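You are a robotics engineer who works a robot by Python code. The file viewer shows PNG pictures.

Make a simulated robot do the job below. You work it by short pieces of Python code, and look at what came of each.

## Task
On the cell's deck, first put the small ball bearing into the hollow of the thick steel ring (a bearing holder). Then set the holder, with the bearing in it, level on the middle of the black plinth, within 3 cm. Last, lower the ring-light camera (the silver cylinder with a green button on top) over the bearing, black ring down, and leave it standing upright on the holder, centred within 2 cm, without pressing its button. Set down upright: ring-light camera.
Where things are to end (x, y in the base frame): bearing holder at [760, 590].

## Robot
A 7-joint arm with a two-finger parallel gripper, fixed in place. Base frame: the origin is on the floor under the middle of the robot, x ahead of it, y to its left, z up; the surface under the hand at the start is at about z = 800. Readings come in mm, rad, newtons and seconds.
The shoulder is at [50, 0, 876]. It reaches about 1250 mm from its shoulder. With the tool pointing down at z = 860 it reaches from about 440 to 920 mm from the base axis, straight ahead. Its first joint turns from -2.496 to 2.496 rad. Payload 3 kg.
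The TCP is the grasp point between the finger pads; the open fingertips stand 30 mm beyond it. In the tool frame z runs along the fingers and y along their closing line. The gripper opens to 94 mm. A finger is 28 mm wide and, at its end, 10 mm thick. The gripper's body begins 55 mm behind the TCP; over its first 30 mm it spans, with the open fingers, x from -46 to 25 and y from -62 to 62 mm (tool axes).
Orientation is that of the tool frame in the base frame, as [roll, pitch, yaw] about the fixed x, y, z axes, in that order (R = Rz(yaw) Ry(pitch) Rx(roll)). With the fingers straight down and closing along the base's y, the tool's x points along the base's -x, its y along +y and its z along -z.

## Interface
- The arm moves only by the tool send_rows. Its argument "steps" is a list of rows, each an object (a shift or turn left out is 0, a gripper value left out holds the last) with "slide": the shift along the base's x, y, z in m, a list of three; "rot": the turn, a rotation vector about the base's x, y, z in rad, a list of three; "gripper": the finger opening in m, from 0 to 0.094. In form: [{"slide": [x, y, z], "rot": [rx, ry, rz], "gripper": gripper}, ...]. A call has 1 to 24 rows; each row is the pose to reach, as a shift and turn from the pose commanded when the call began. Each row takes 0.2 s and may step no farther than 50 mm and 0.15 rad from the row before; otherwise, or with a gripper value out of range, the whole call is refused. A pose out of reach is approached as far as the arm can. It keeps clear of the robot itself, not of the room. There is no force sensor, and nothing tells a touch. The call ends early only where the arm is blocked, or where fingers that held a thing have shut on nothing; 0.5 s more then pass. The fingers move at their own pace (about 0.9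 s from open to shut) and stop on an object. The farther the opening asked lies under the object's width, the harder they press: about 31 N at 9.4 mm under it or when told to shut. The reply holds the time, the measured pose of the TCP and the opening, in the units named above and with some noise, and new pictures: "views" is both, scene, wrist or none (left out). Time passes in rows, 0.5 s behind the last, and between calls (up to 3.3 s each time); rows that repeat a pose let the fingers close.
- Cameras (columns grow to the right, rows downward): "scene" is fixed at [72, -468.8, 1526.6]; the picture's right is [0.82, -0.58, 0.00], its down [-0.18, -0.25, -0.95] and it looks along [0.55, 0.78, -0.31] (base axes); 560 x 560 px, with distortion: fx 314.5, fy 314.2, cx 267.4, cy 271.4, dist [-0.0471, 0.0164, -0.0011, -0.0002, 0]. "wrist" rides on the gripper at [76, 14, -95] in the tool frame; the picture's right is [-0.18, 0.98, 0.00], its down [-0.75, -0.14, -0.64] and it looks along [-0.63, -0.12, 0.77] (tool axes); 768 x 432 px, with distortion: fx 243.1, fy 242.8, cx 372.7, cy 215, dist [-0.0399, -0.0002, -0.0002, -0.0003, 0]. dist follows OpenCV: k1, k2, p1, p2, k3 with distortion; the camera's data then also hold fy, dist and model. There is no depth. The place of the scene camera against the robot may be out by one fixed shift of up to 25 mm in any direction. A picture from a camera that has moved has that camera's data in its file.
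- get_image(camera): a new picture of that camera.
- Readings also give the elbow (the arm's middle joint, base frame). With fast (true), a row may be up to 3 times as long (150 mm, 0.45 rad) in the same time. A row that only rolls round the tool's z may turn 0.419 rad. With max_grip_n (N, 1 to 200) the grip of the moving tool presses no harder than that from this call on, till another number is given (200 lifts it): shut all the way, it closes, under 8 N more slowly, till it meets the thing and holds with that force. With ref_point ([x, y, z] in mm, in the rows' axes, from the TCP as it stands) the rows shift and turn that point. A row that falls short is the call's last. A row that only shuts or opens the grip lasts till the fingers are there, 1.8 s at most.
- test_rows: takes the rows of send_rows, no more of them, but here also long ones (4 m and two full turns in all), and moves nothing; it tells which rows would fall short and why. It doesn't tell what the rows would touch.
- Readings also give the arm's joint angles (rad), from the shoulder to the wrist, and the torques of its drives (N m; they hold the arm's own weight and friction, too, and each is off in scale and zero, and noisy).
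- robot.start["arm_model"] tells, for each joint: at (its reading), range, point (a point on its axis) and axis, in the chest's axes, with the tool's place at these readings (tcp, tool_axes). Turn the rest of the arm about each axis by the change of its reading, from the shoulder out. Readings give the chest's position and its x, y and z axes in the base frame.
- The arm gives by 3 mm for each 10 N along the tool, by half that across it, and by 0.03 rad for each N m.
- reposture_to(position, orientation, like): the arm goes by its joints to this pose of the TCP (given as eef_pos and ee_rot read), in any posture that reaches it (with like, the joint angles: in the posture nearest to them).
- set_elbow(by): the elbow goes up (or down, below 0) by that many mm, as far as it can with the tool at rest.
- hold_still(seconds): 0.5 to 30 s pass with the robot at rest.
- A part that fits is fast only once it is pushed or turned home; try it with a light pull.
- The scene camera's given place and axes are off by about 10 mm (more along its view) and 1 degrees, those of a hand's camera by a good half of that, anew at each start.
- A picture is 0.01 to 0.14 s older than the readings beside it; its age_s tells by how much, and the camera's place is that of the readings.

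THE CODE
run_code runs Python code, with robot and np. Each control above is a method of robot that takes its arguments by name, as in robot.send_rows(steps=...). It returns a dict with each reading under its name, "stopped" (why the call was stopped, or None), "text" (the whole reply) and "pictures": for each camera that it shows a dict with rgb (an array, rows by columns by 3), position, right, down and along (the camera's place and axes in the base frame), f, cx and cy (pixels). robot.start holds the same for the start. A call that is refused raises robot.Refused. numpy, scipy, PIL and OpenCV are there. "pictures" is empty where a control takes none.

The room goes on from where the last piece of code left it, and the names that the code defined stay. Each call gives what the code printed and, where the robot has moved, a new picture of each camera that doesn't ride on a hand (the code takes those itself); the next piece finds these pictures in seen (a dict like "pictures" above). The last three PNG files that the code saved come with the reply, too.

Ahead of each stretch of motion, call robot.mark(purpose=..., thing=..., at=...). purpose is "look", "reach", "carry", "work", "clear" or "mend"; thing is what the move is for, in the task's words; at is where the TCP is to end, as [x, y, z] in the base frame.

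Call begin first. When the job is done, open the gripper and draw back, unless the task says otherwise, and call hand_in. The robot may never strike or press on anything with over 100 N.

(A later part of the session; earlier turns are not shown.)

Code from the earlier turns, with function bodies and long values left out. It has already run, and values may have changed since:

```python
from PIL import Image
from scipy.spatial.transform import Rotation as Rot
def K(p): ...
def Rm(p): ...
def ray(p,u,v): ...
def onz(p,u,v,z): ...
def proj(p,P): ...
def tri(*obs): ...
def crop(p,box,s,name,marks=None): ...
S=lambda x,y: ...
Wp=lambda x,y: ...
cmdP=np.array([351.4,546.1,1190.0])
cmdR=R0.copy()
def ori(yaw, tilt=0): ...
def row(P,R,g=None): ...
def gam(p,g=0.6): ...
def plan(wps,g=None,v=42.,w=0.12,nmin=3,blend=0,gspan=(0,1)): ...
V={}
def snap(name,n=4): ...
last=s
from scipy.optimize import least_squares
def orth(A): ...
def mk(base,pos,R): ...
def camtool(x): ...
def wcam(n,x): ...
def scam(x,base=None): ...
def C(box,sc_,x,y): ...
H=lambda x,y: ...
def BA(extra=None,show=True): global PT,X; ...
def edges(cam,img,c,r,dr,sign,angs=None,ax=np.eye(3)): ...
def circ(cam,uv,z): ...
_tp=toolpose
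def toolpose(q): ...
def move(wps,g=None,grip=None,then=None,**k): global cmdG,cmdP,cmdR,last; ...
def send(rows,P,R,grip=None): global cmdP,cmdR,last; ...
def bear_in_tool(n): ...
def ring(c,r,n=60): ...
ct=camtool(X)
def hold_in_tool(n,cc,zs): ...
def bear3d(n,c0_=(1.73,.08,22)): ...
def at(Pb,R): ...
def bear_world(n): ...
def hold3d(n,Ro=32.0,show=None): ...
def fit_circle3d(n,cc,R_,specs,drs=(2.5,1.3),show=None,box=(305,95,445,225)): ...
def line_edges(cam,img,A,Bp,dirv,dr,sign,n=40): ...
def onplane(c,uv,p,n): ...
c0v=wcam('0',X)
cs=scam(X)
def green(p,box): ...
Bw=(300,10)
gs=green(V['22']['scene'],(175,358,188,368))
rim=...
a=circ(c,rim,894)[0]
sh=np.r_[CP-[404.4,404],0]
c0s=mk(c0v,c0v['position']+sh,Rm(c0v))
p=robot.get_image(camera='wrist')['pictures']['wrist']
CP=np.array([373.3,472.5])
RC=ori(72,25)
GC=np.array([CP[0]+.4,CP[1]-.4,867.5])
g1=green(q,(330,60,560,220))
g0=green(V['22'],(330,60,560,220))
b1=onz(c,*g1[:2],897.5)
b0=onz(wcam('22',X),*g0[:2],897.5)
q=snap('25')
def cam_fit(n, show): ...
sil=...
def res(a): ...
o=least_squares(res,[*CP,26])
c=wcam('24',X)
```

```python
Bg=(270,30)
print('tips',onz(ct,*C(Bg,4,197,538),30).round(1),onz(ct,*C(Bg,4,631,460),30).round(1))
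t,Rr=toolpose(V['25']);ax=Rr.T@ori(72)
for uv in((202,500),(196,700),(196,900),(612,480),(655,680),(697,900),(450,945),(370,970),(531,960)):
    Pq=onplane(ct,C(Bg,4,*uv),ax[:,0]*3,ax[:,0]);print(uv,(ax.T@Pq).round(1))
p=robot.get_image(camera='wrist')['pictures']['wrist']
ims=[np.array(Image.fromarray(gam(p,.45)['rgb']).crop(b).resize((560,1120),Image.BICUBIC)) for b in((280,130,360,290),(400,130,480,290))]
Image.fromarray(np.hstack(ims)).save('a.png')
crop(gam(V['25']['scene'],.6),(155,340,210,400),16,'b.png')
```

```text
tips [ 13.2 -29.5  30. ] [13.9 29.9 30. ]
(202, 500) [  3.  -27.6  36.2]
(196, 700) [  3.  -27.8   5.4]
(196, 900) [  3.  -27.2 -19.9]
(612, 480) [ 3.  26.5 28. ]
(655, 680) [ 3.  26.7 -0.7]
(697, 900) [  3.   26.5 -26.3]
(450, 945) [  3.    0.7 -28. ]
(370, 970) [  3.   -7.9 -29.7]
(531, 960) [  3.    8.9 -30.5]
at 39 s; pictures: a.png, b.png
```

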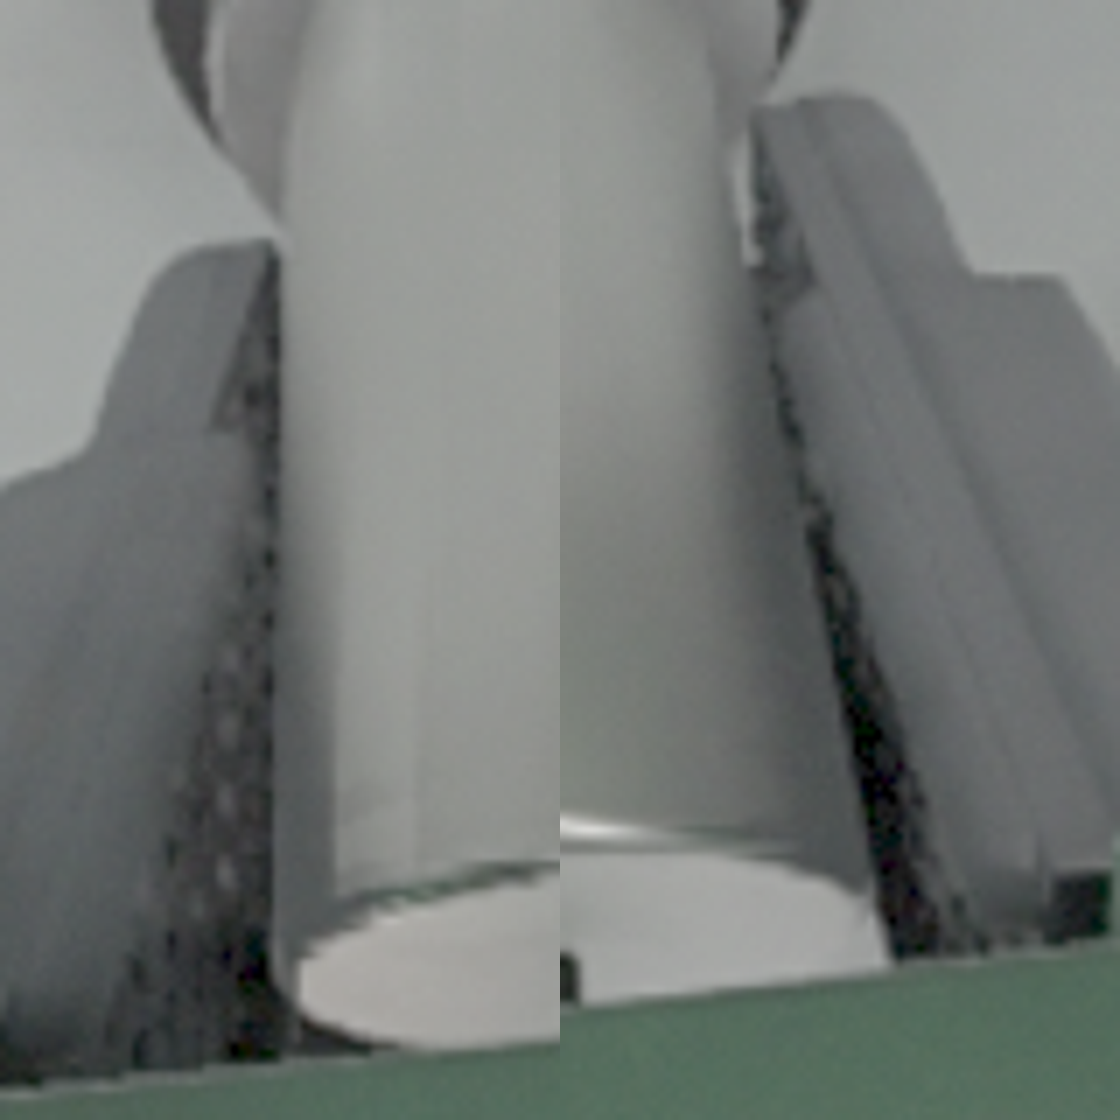

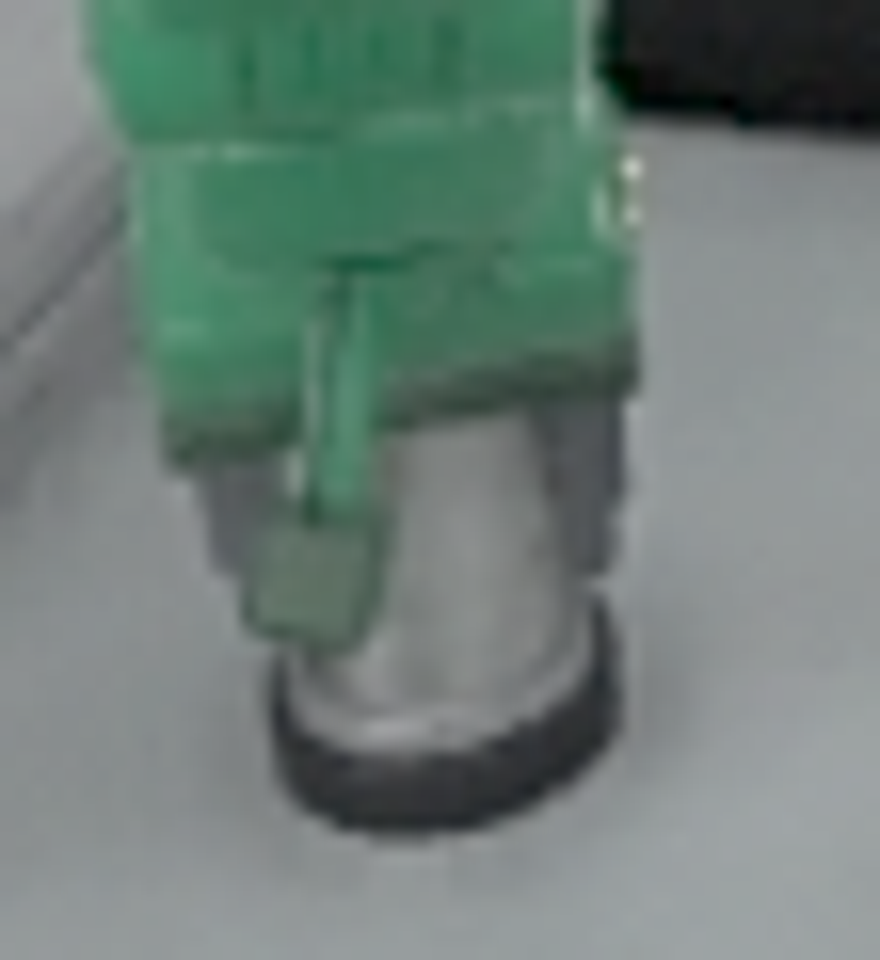

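```python
RF=ori(46,25);HP=np.array([760.8,590.2])
robot.mark(purpose='carry',thing='ring-light camera',at=[761,590,1003])
move([(GC+[2,1,35],RC)],nmin=3)
q=snap('26')
def inhand(n):
    ax=toolpose(V['25'])[1].T@ori(72)
    e=edges(ct,V[n]['rgb'],-ax[:,2]*0+ax[:,2]*65,37.6,3,0,np.arange(-70,55,2),ax)
    Pq=np.array([ax.T@onplane(ct,uv,ax[:,2]*65,ax[:,2]) for uv in e])[:,:2]
    o=least_squares(lambda a:np.linalg.norm(Pq-a,axis=1)-37.6,[0,0],loss='soft_l1',f_scale=.2)
    return o.x.round(2),len(e),np.median(abs(o.fun)).round(2)
a0,a1=inhand('25'),inhand('26');print(a0,a1)
crop(gam(q,.7),(270,30,490,300),4,'a.png')
if np.linalg.norm(a0[0]-a1[0])<1.2 and a1[1]>50 and a1[2]<.3 and abs(last['gripper_width']-57.4)<1:
    wps=[([390,478,975],ori(71,25)),([500,512,1036],ori(63,25)),([745,585,1040],RF),([HP[0]+.8,HP[1]-.4,1020],RF)]
    print(plan(wps,v=38,blend=.8)[1].round())
    move(wps,v=38,blend=.8)
    q=snap('27');print(inhand('27'))
    crop(gam(q,.7),(270,0,490,300),4,'b.png',proj(wcam('27',X),ring([*HP,936],32,60)))
```

```text
3 rows; stopped None pos [375.3, 473.0, 902.2] err [-0.4 -0.1 -0.3] [-0.0055  0.0003  0.0003] g 57.4 
 q [-0.944, 0.134, 0.127, 0.557, -0.442, 0.038, -0.031] tq [0.69, -24.75, -0.18, -5.94, 0.17, -1.67, 0.11]
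cam spread [0. 0. 0.] cam in tool [ 76.3  16.  -96.3]
(array([-0.83,  0.08]), 63, np.float64(0.06)) (array([-0.84,  0.05]), 63, np.float64(0.04))
[[ 379.  474.  919.]
 [ 386.  476.  950.]
 [ 402.  482.  979.]
 [ 431.  491.  998.]
 [ 461.  500. 1015.]
 [ 493.  510. 1030.]
 [ 526.  520. 1036.]
 [ 561.  530. 1037.]
 [ 596.  541. 1038.]
 [ 631.  551. 1038.]
 [ 666.  561. 1039.]
 [ 701.  572. 1039.]
 [ 734.  582. 1036.]
 [ 754.  588. 1029.]
 [ 762.  590. 1020.]]
15 rows; stopped None pos [761.6, 590.6, 1018.6] err [ 0.   0.8 -1.4] [-0.0027  0.0006  0.0001] g 57.4 
 q [-0.972, 0.414, 0.192, 0.019, -0.03, 0.459, -0.225] tq [0.41, -37.74, -1.79, -15.49, 0.43, -1.39, 0.1]
cam spread [0. 0. 0.] cam in tool [ 75.8  14.3 -96.1]
(array([-0.23,  0.66]), 54, np.float64(1.22))
at 43 s; pictures: scene, a.png, w.png, b.png
```

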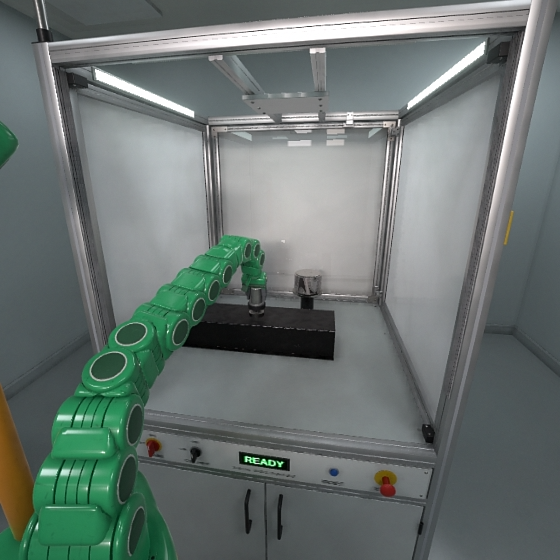

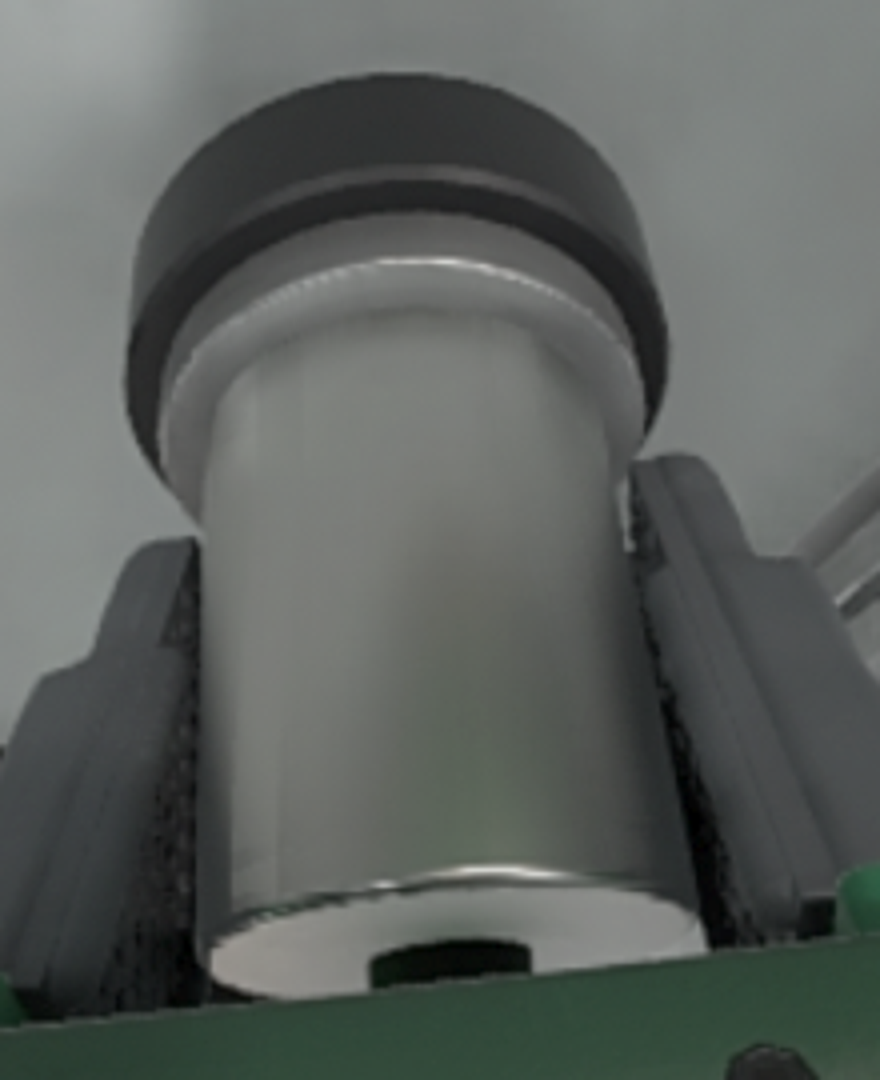

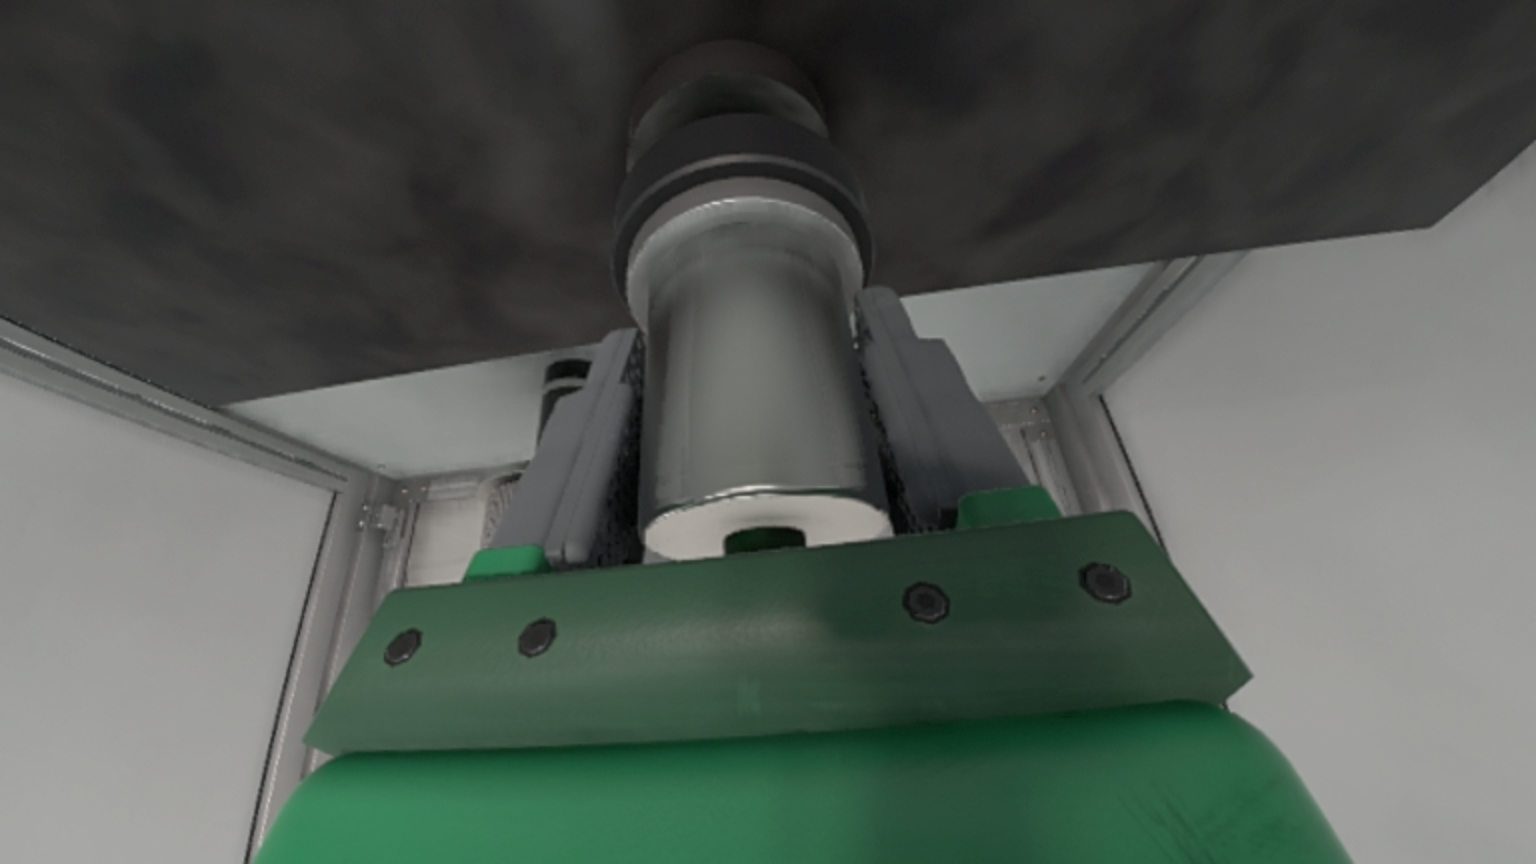

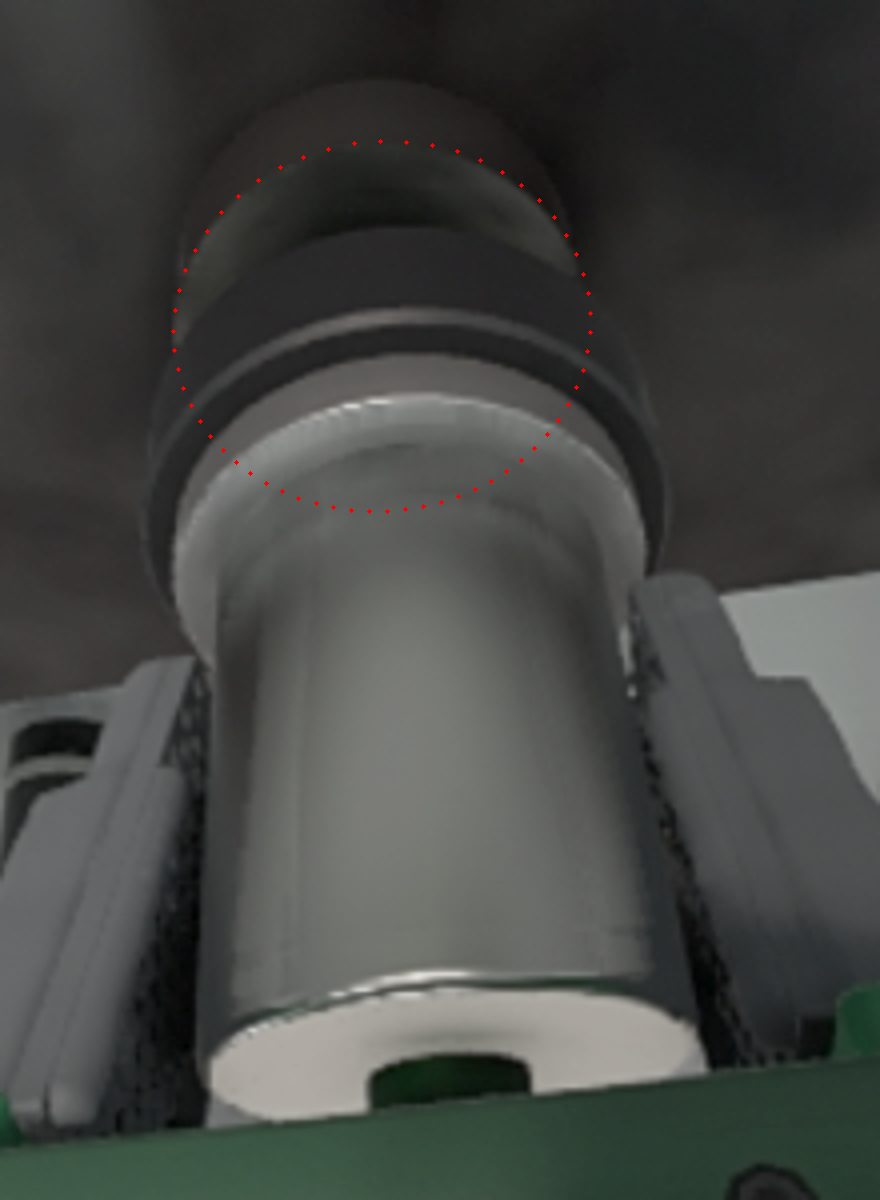

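```python
AX=toolpose(V['25'])[1].T@ori(72);A0=AX@np.array([-.8,.05,0])
def fit_zr(uv):
    def res(a): return [np.linalg.norm(onplane(ct,u,A0+AX[:,2]*a[0],AX[:,2])-(A0+AX[:,2]*a[0]))-a[1] for u in uv]
    return res
img=V['26']['rgb'];model={}
man={'foot':([(170,350),(230,270),(320,222),(410,211),(500,228),(580,280),(630,350)],(50,33),-1,np.arange(-60,60,2)),
     'rim':([(212,962),(240,935),(320,905),(430,887),(550,884),(650,897),(700,925),(235,985),(300,1000)],(-28,25.5),-1,np.r_[np.arange(-125,-20,3),np.arange(35,90,3)])}
for k,(uv,x0,sg,an) in man.items():
    a=least_squares(fit_zr([C(Bg,4,*u) for u in uv]),x0).x
    e=edges(ct,img,A0+AX[:,2]*a[0],a[1],2.,sg,an,AX)
    o=least_squares(fit_zr(e),a,loss='soft_l1',f_scale=.2);model[k]=(*o.x,sg,an);print(k,a,o.x,len(e),np.median(abs(o.fun)))
model['base']=(65,37.6,0,np.arange(-60,50,2))
def pose_of(a):
    ax=AX@Rot.from_rotvec([a[3],a[4],0]).as_matrix();return A0+AX@a[:3],ax
def pix_res(a,pts):
    o,ax=pose_of(a);r=[]
    th=np.linspace(0,2*np.pi,720)
    for k,uv in pts.items():
        z,rr=model[k][:2];cv=proj(ct,o+ax[:,2]*z+rr*(np.outer(np.cos(th),ax[:,0])+np.outer(np.sin(th),ax[:,1])))
        for u in uv:
            i=min(np.argmin(((cv-u)**2).sum(1)),718);tv=cv[i+1]-cv[i];tv/=np.linalg.norm(tv);d=u-cv[i];r.append(tv[0]*d[1]-tv[1]*d[0])
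    return np.array(r)
def campose(n,a,show='a.png'):
    for it in range(2):
        o,ax=pose_of(a)
        pts={k:edges(ct,V[n]['rgb'],o+ax[:,2]*z,r,1.5 if k!='rim' else 2,sg,an,ax) for k,(z,r,sg,an) in model.items()}
        s_=least_squares(pix_res,a,args=(pts,),loss='soft_l1',f_scale=.3,x_scale=[1,1,1,.02,.02]);a=s_.x
    o,ax=pose_of(a);t,Rr=toolpose(V[n])
    foot=o+ax[:,2]*67.3;up=-Rr@ax[:,2]
    print(n,'shift',a[:3].round(2),'rot deg',np.degrees(a[3:]).round(2),'res',np.median(abs(s_.fun)).round(2),'foot world',(t+Rr@foot).round(1),'up',up.round(4),'tilt',np.degrees(np.arccos(up[2])).round(2))
    crop(gam(V[n],.6),(270,0,490,300),4,show,np.vstack([p for p in pts.values() if len(p)]))
    return a,foot,ax
B7=(270,0)
pts27={'foot':[(200,460),(260,395),(340,360),(420,352),(510,372),(590,430)],'rim':[(210,1075),(240,1040),(320,1005),(440,990),(560,993),(660,1015),(700,1045),(235,1105),(300,1120)],'base':[(200,330),(300,252),(420,227),(520,245),(585,285)]}
pts27={k:np.array([C(B7,4,*u) for u in v]) for k,v in pts27.items()}
a=least_squares(pix_res,np.zeros(5),args=(pts27,),x_scale=[1,1,1,.02,.02]).x;print(a)
campose('25',np.zeros(5),'b.png');campose('26',np.zeros(5),'b.png')
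a27,foot27,ax27=campose('27',a)
crop(gam(V['27']['scene'],.6),(230,270,290,330),15,'c.png')
```

```text
foot [47.7726503  32.26799188] [47.01224778 32.75835709] 60 0.06163378623109139
rim [-28.26936775  26.06516329] [-28.38170109  25.88942596] 54 0.3021865672642736
[-1.78605774  0.38435669  0.21515886 -0.00544875 -0.05836194]
25 shift [ 0.11  0.23 -0.07] rot deg [ 0.23 -0.11] res 0.12 foot world [373.4 473.9 799.6] up [-0.0044 -0.0006  1.    ] tilt 0.25
26 shift [ 0.04  0.21 -0.04] rot deg [ 0.22 -0.06] res 0.13 foot world [374.9 473.6 835.3] up [-0.0027  0.0012  1.    ] tilt 0.17
27 shift [-1.56  0.3   0.06] rot deg [-0.04 -3.29] res 0.24 foot world [765.6 595.4 951.8] up [-0.0394 -0.0436  0.9983] tilt 3.37
at 43 s; pictures: b.png, a.png, c.png
```

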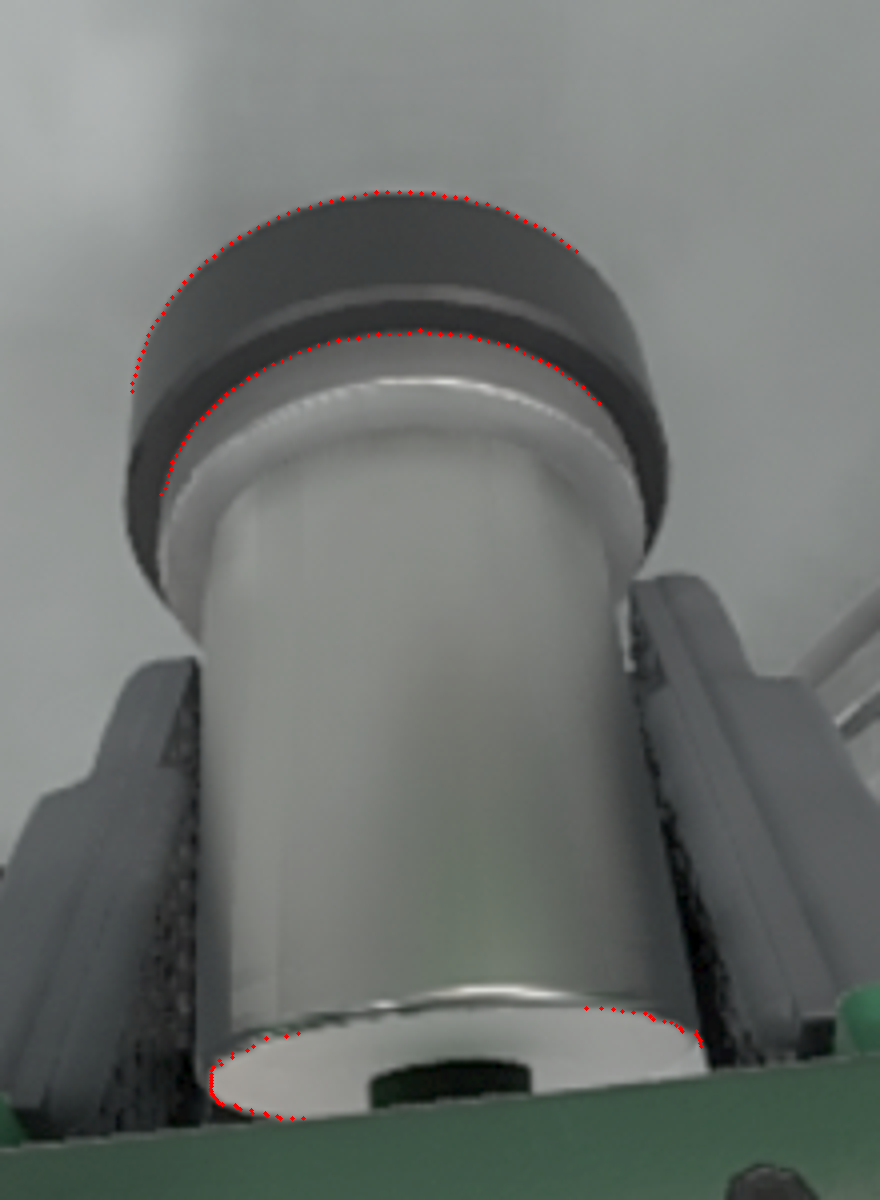

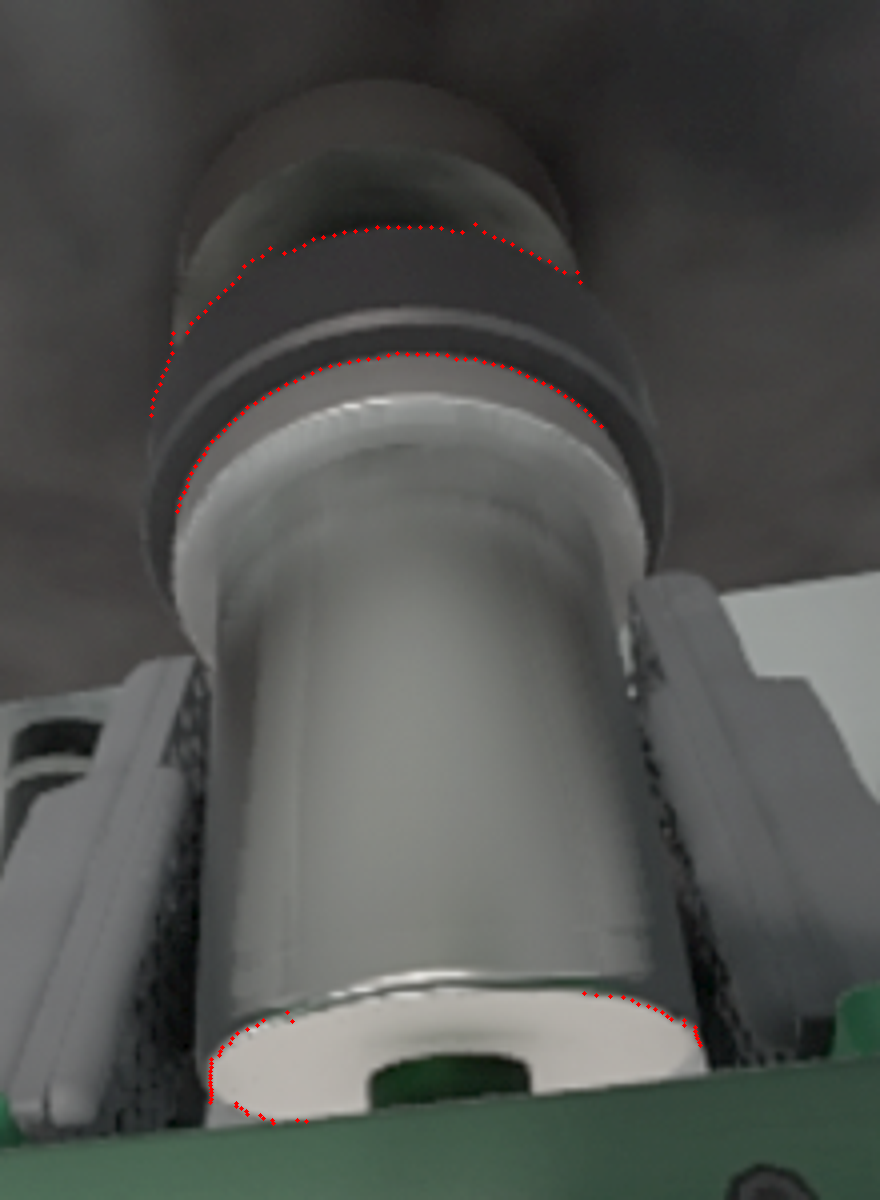

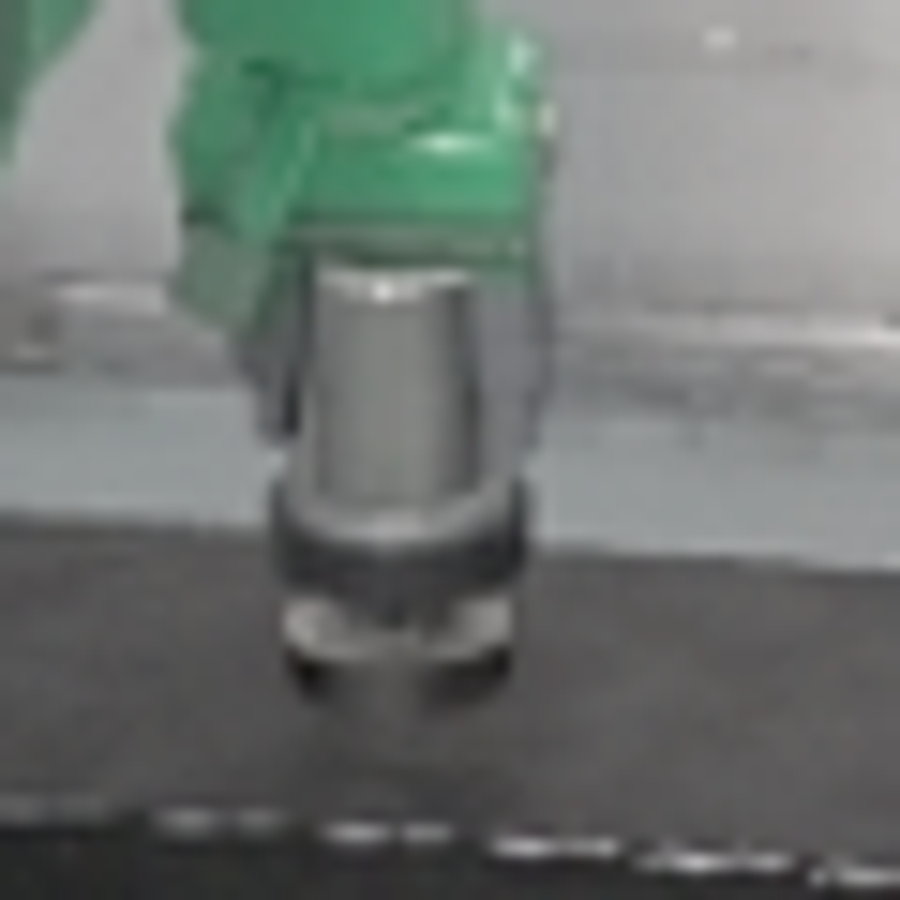

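```python
def holder_xy(n):
    c=wcam(n,X);e=edges(c,V[n]['rgb'],[*HP,936],32,3,-1,226+np.r_[np.arange(-62,-8,2),np.arange(22,62,2)])
    Pq=np.array([onz(c,*u,936)[:2] for u in e])
    o=least_squares(lambda a:np.linalg.norm(Pq-a,axis=1)-32,HP,loss='soft_l1',f_scale=.2);return o.x,len(e),np.median(abs(o.fun))
h=holder_xy('27');print(h)
HT=(h[0]*2+HP)/3
RF2=ori(46,21.7)
bias=toolpose(V['27'])[0]-cmdP;print(bias)
T=np.r_[HT,943]-RF2@foot27-bias;print(T)
robot.mark(purpose='carry',thing='ring-light camera',at=[float(T[0]),float(T[1]),float(T[2]-7)])
move([(T,RF2)],nmin=4)
q=snap('28');a28,foot28,ax28=campose('28',a27);print(holder_xy('28'))
crop(gam(q['scene'],.6),(230,270,290,330),15,'c.png')
```

```text
(array([761.31389055, 590.22507741]), 47, np.float64(0.08758658028922994))
[-0.04517743  0.70872413 -1.00961409]
[ 759.82411353  587.27256143 1011.49524757]
4 rows; stopped None pos [759.7, 588.2, 1009.9] err [-0.1  0.9 -1.6] [ 0.0006 -0.0026  0.0012] g 57.4 
 q [-0.951, 0.436, 0.178, -0.014, -0.012, 0.501, -0.216] tq [1.48, -40.53, -0.75, -10.73, 0.34, -2.12, 0.12]
cam spread [0. 0. 0.] cam in tool [ 75.8  14.9 -96. ]
28 shift [-1.58  0.31  0.08] rot deg [-0.05 -3.39] res 0.2 foot world [761.1 590.6 942.7] up [-0.0035 -0.0059  1.    ] tilt 0.39
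(array([759.43349101, 591.17082035]), 36, np.float64(0.517758022010737))
at 44 s; pictures: scene, w.png, a.png, c.png
```

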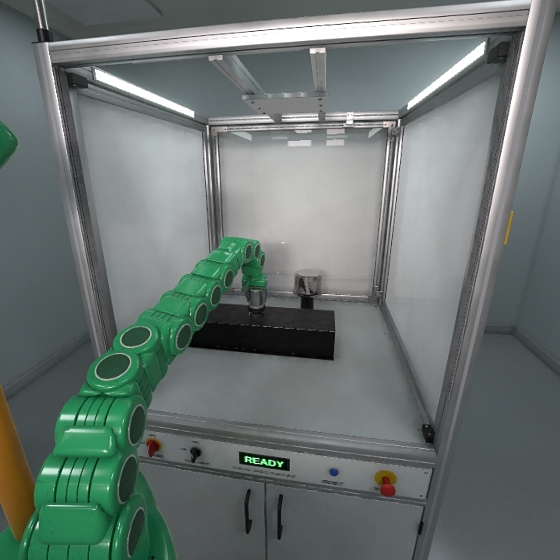

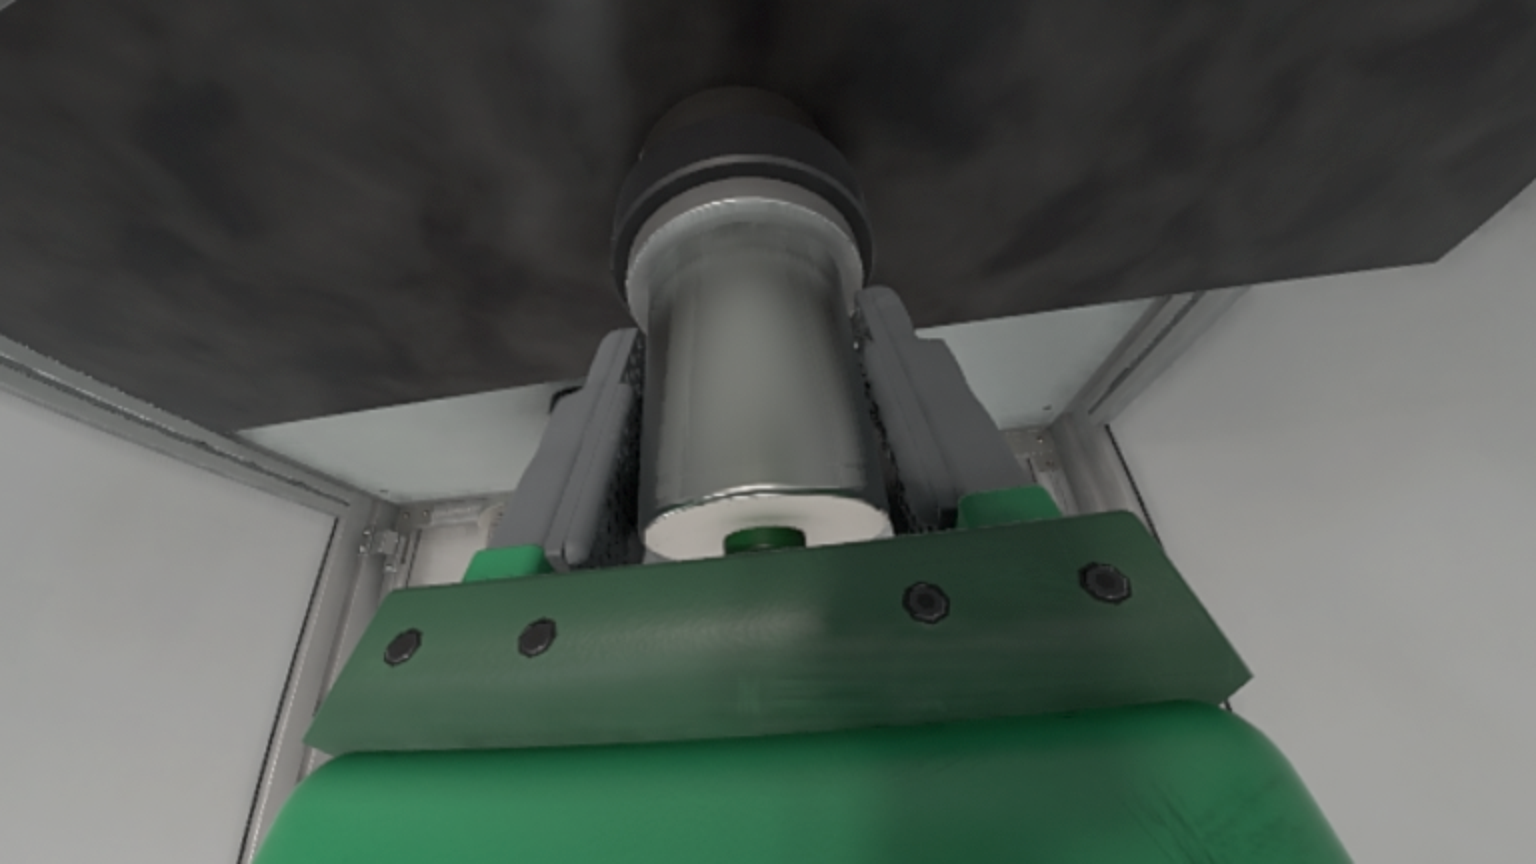

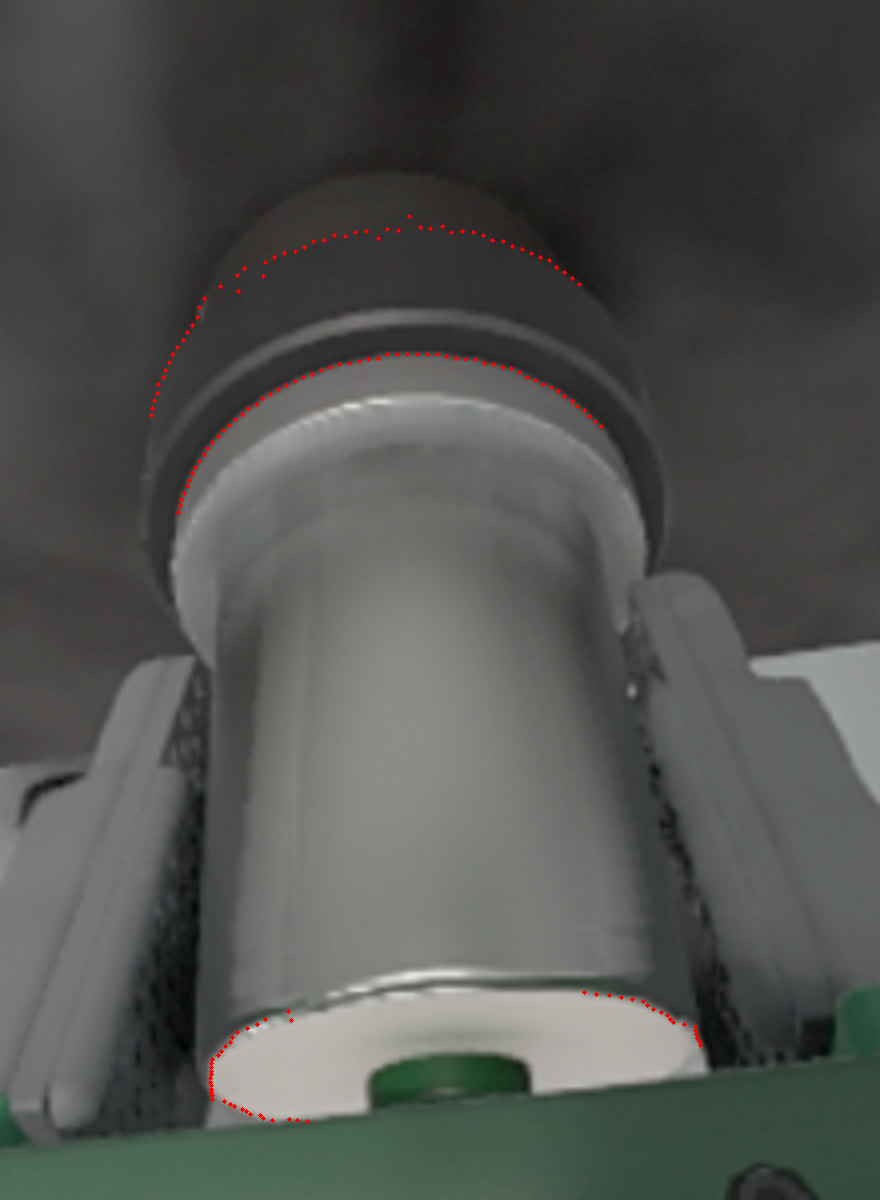

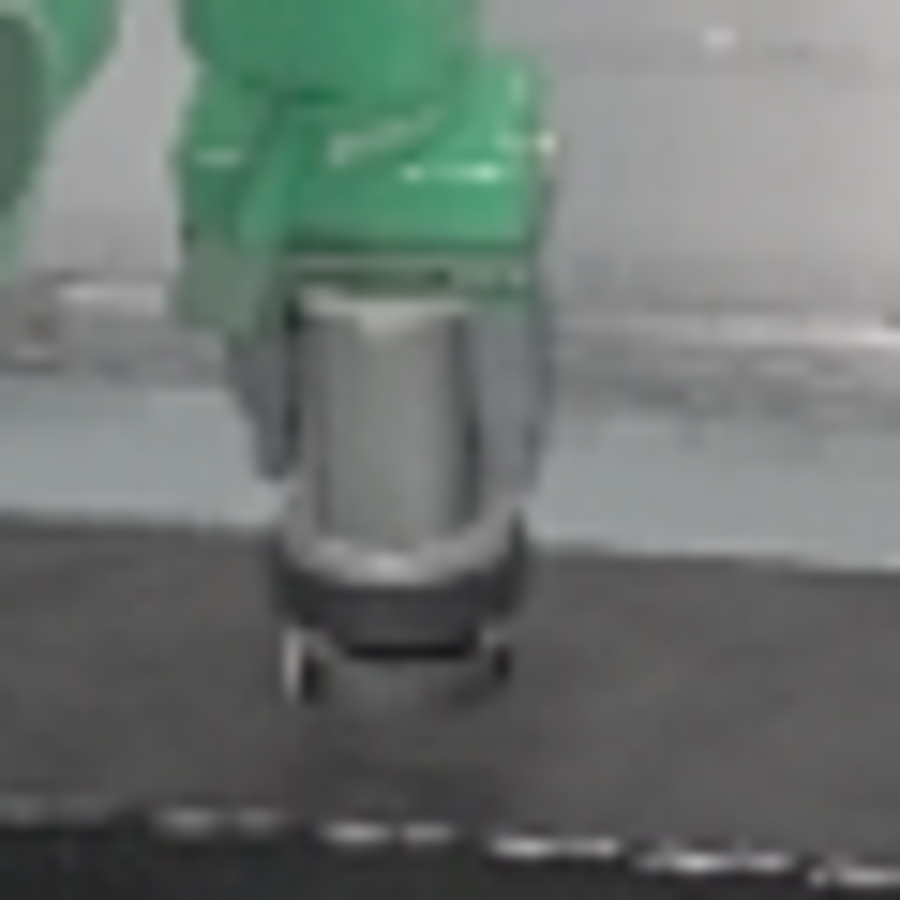

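```python
RF3=ori(46,21.5)
T2=cmdP+(cmdR-RF3)@foot28+[0,-.2,-8]
robot.mark(purpose='carry',thing='ring-light camera',at=[float(a) for a in T2])
move([(T2,RF3)],nmin=4)
q=snap('29');a29,foot29,ax29=campose('29',a28);print(_tp(q)[0])
crop(gam(q['scene'],.6),(230,270,290,330),15,'c.png')
```

```text
4 rows; stopped None pos [760.2, 587.0, 1004.6] err [ 0.2 -0.2  1.1] [-0.0039 -0.0022  0.0001] g 57.7 
 q [-0.949, 0.438, 0.178, -0.014, -0.016, 0.499, -0.216] tq [0.71, -25.22, 1.65, 4.33, 0.4, 0.57, 0.06]
cam spread [0. 0. 0.] cam in tool [ 75.7  16.1 -95.2]
29 shift [-1.48  0.3   0.08] rot deg [-0.04 -3.27] res 0.2 foot world [761.2 589.1 937.2] up [-0.0006  0.0032  1.    ] tilt 0.19
[ 759.08291204  588.3439985  1004.97198738]
at 45 s; pictures: scene, w.png, a.png, c.png
```

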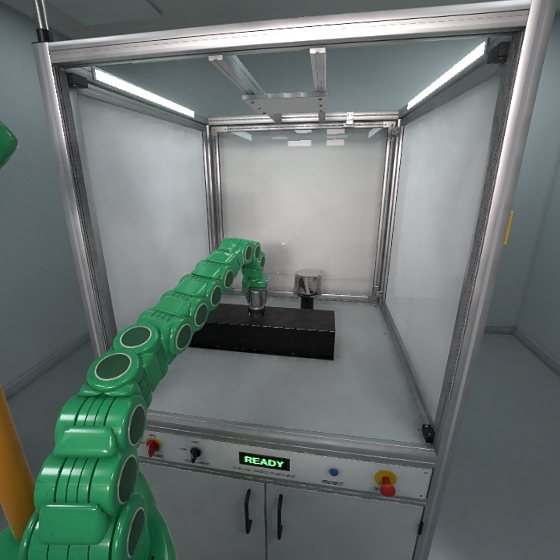

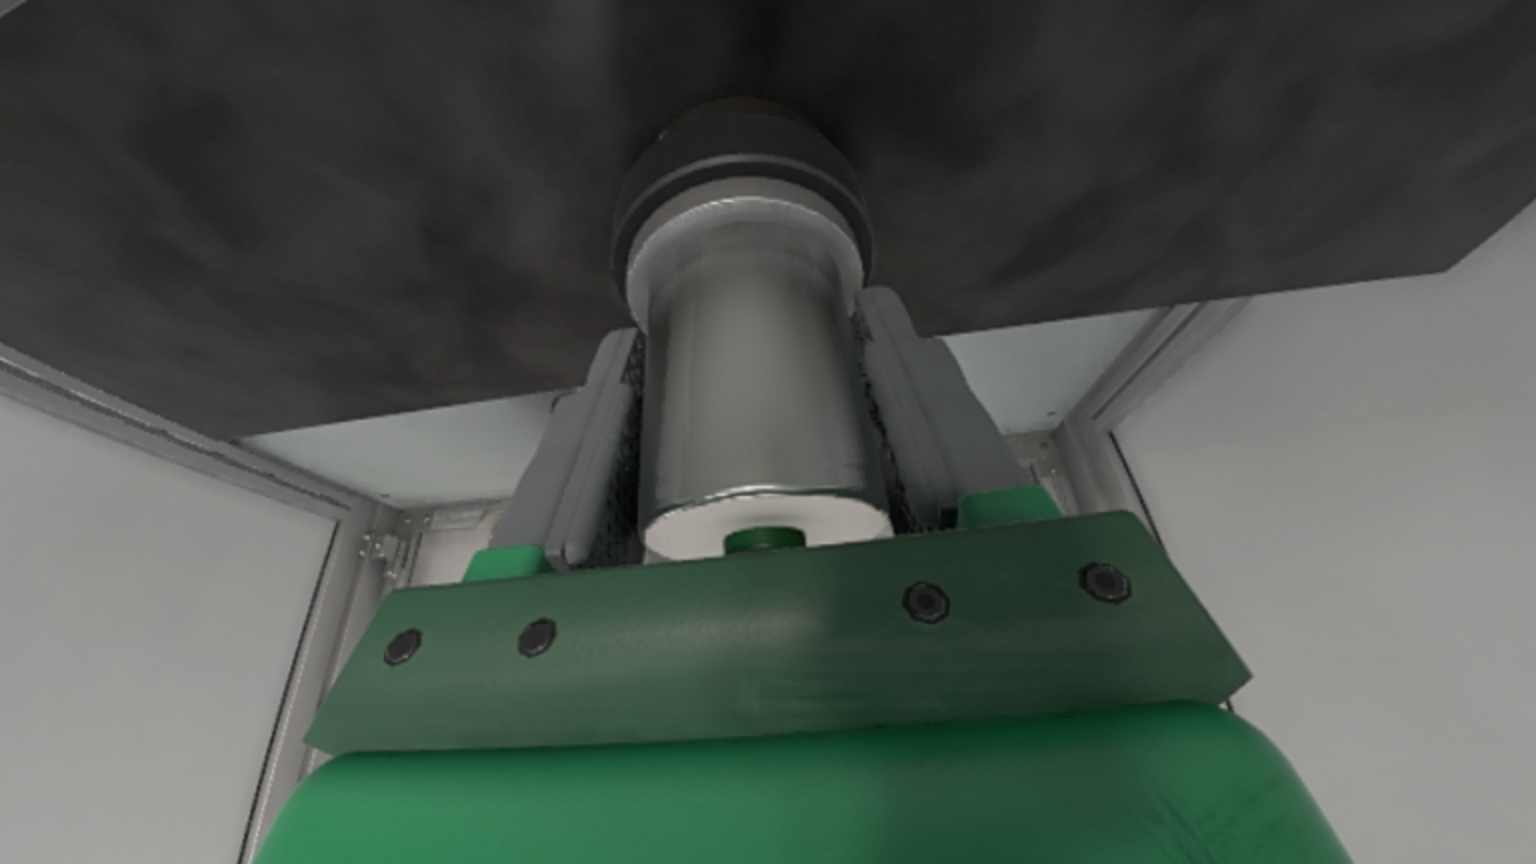

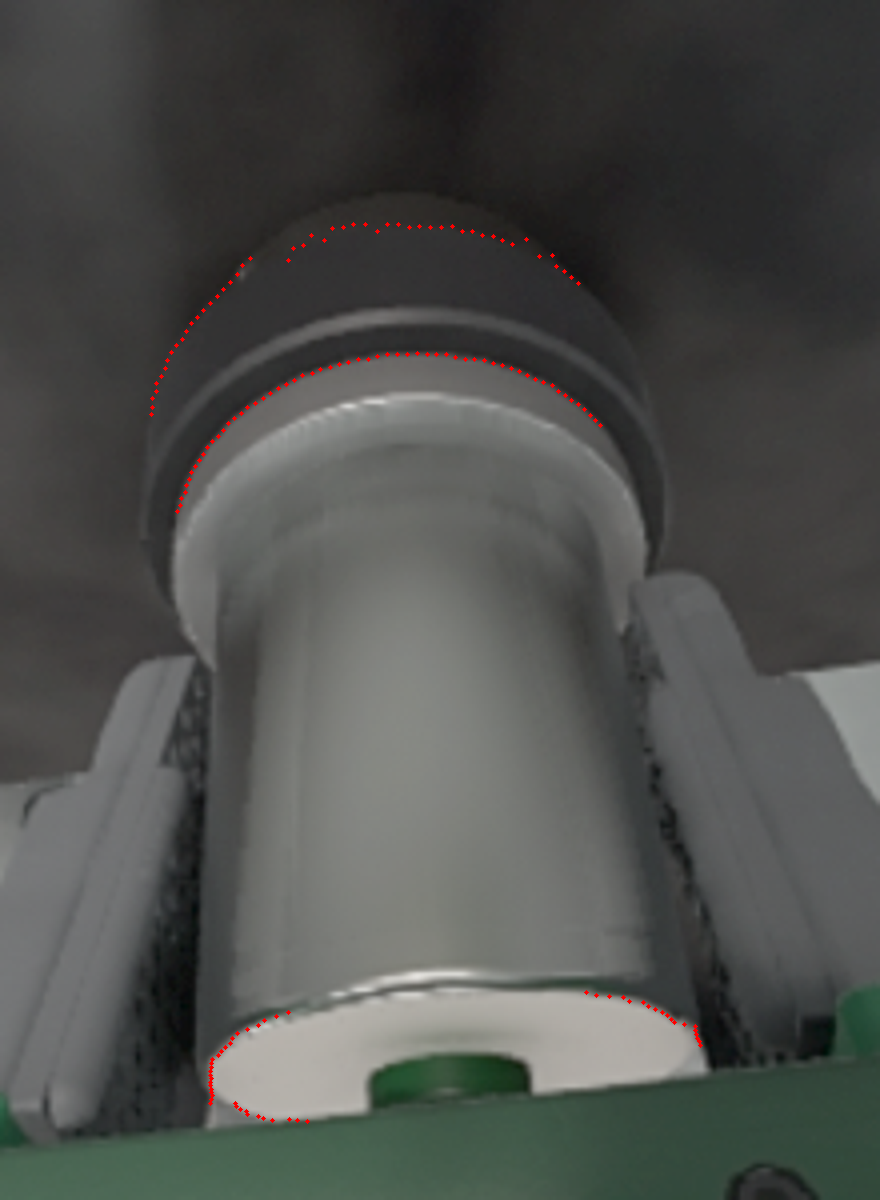

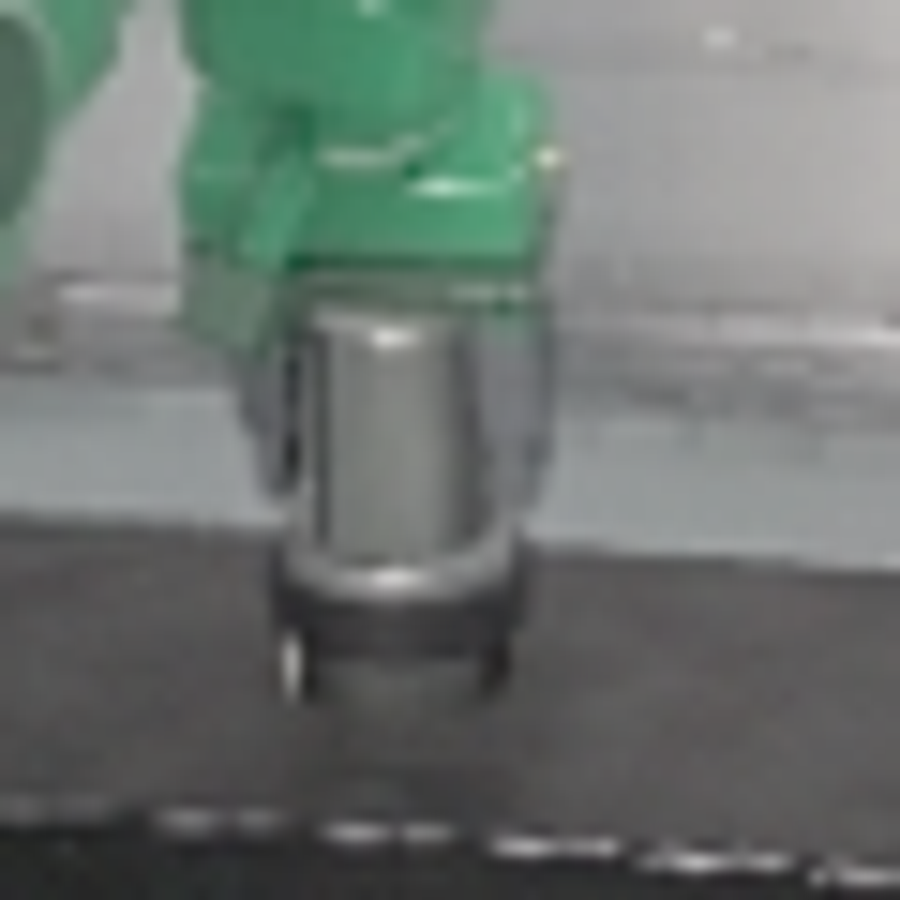

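```python
P=cmdP+[0,0,1.6]
robot.mark(purpose='clear',thing='ring-light camera',at=[float(a) for a in P])
send([row(P,RF3),row(P,RF3,94)],P,RF3)
q=snap('30',8);a30,foot30,ax30=campose('30',a29);print(_tp(q)[0])
crop(gam(q['scene'],.6),(230,270,290,330),15,'c.png')
ims=[]
for n in('29','30'):
    z=np.clip((V[n]['rgb'].astype(float)-8)*7,0,255).astype(np.uint8)
    ims.append(np.array(Image.fromarray(z).crop((295,35,450,125)).resize((1240,720),Image.BICUBIC)))
Image.fromarray(np.vstack(ims)).save('b.png')
```

```text
2 rows; stopped None pos [760.4, 587.0, 1004.3] err [ 0.4 -0.2 -0.8] [-0.0011 -0.0036  0.0004] g 93.9 
 q [-0.949, 0.436, 0.178, -0.01, -0.014, 0.497, -0.218] tq [1.07, -30.61, -0.84, -2.88, 0.35, -0.89, 0.14]
cam spread [0. 0. 0.] cam in tool [ 76.4  15.2 -95.9]
30 shift [-1.08  0.15 -0.4 ] rot deg [-0.31 -3.51] res 0.31 foot world [761.2 588.9 937.5] up [-0.0006 -0.0061  1.    ] tilt 0.35
[ 759.31870707  587.04939294 1004.93633713]
at 46 s; pictures: scene, a.png, c.png, b.png
```

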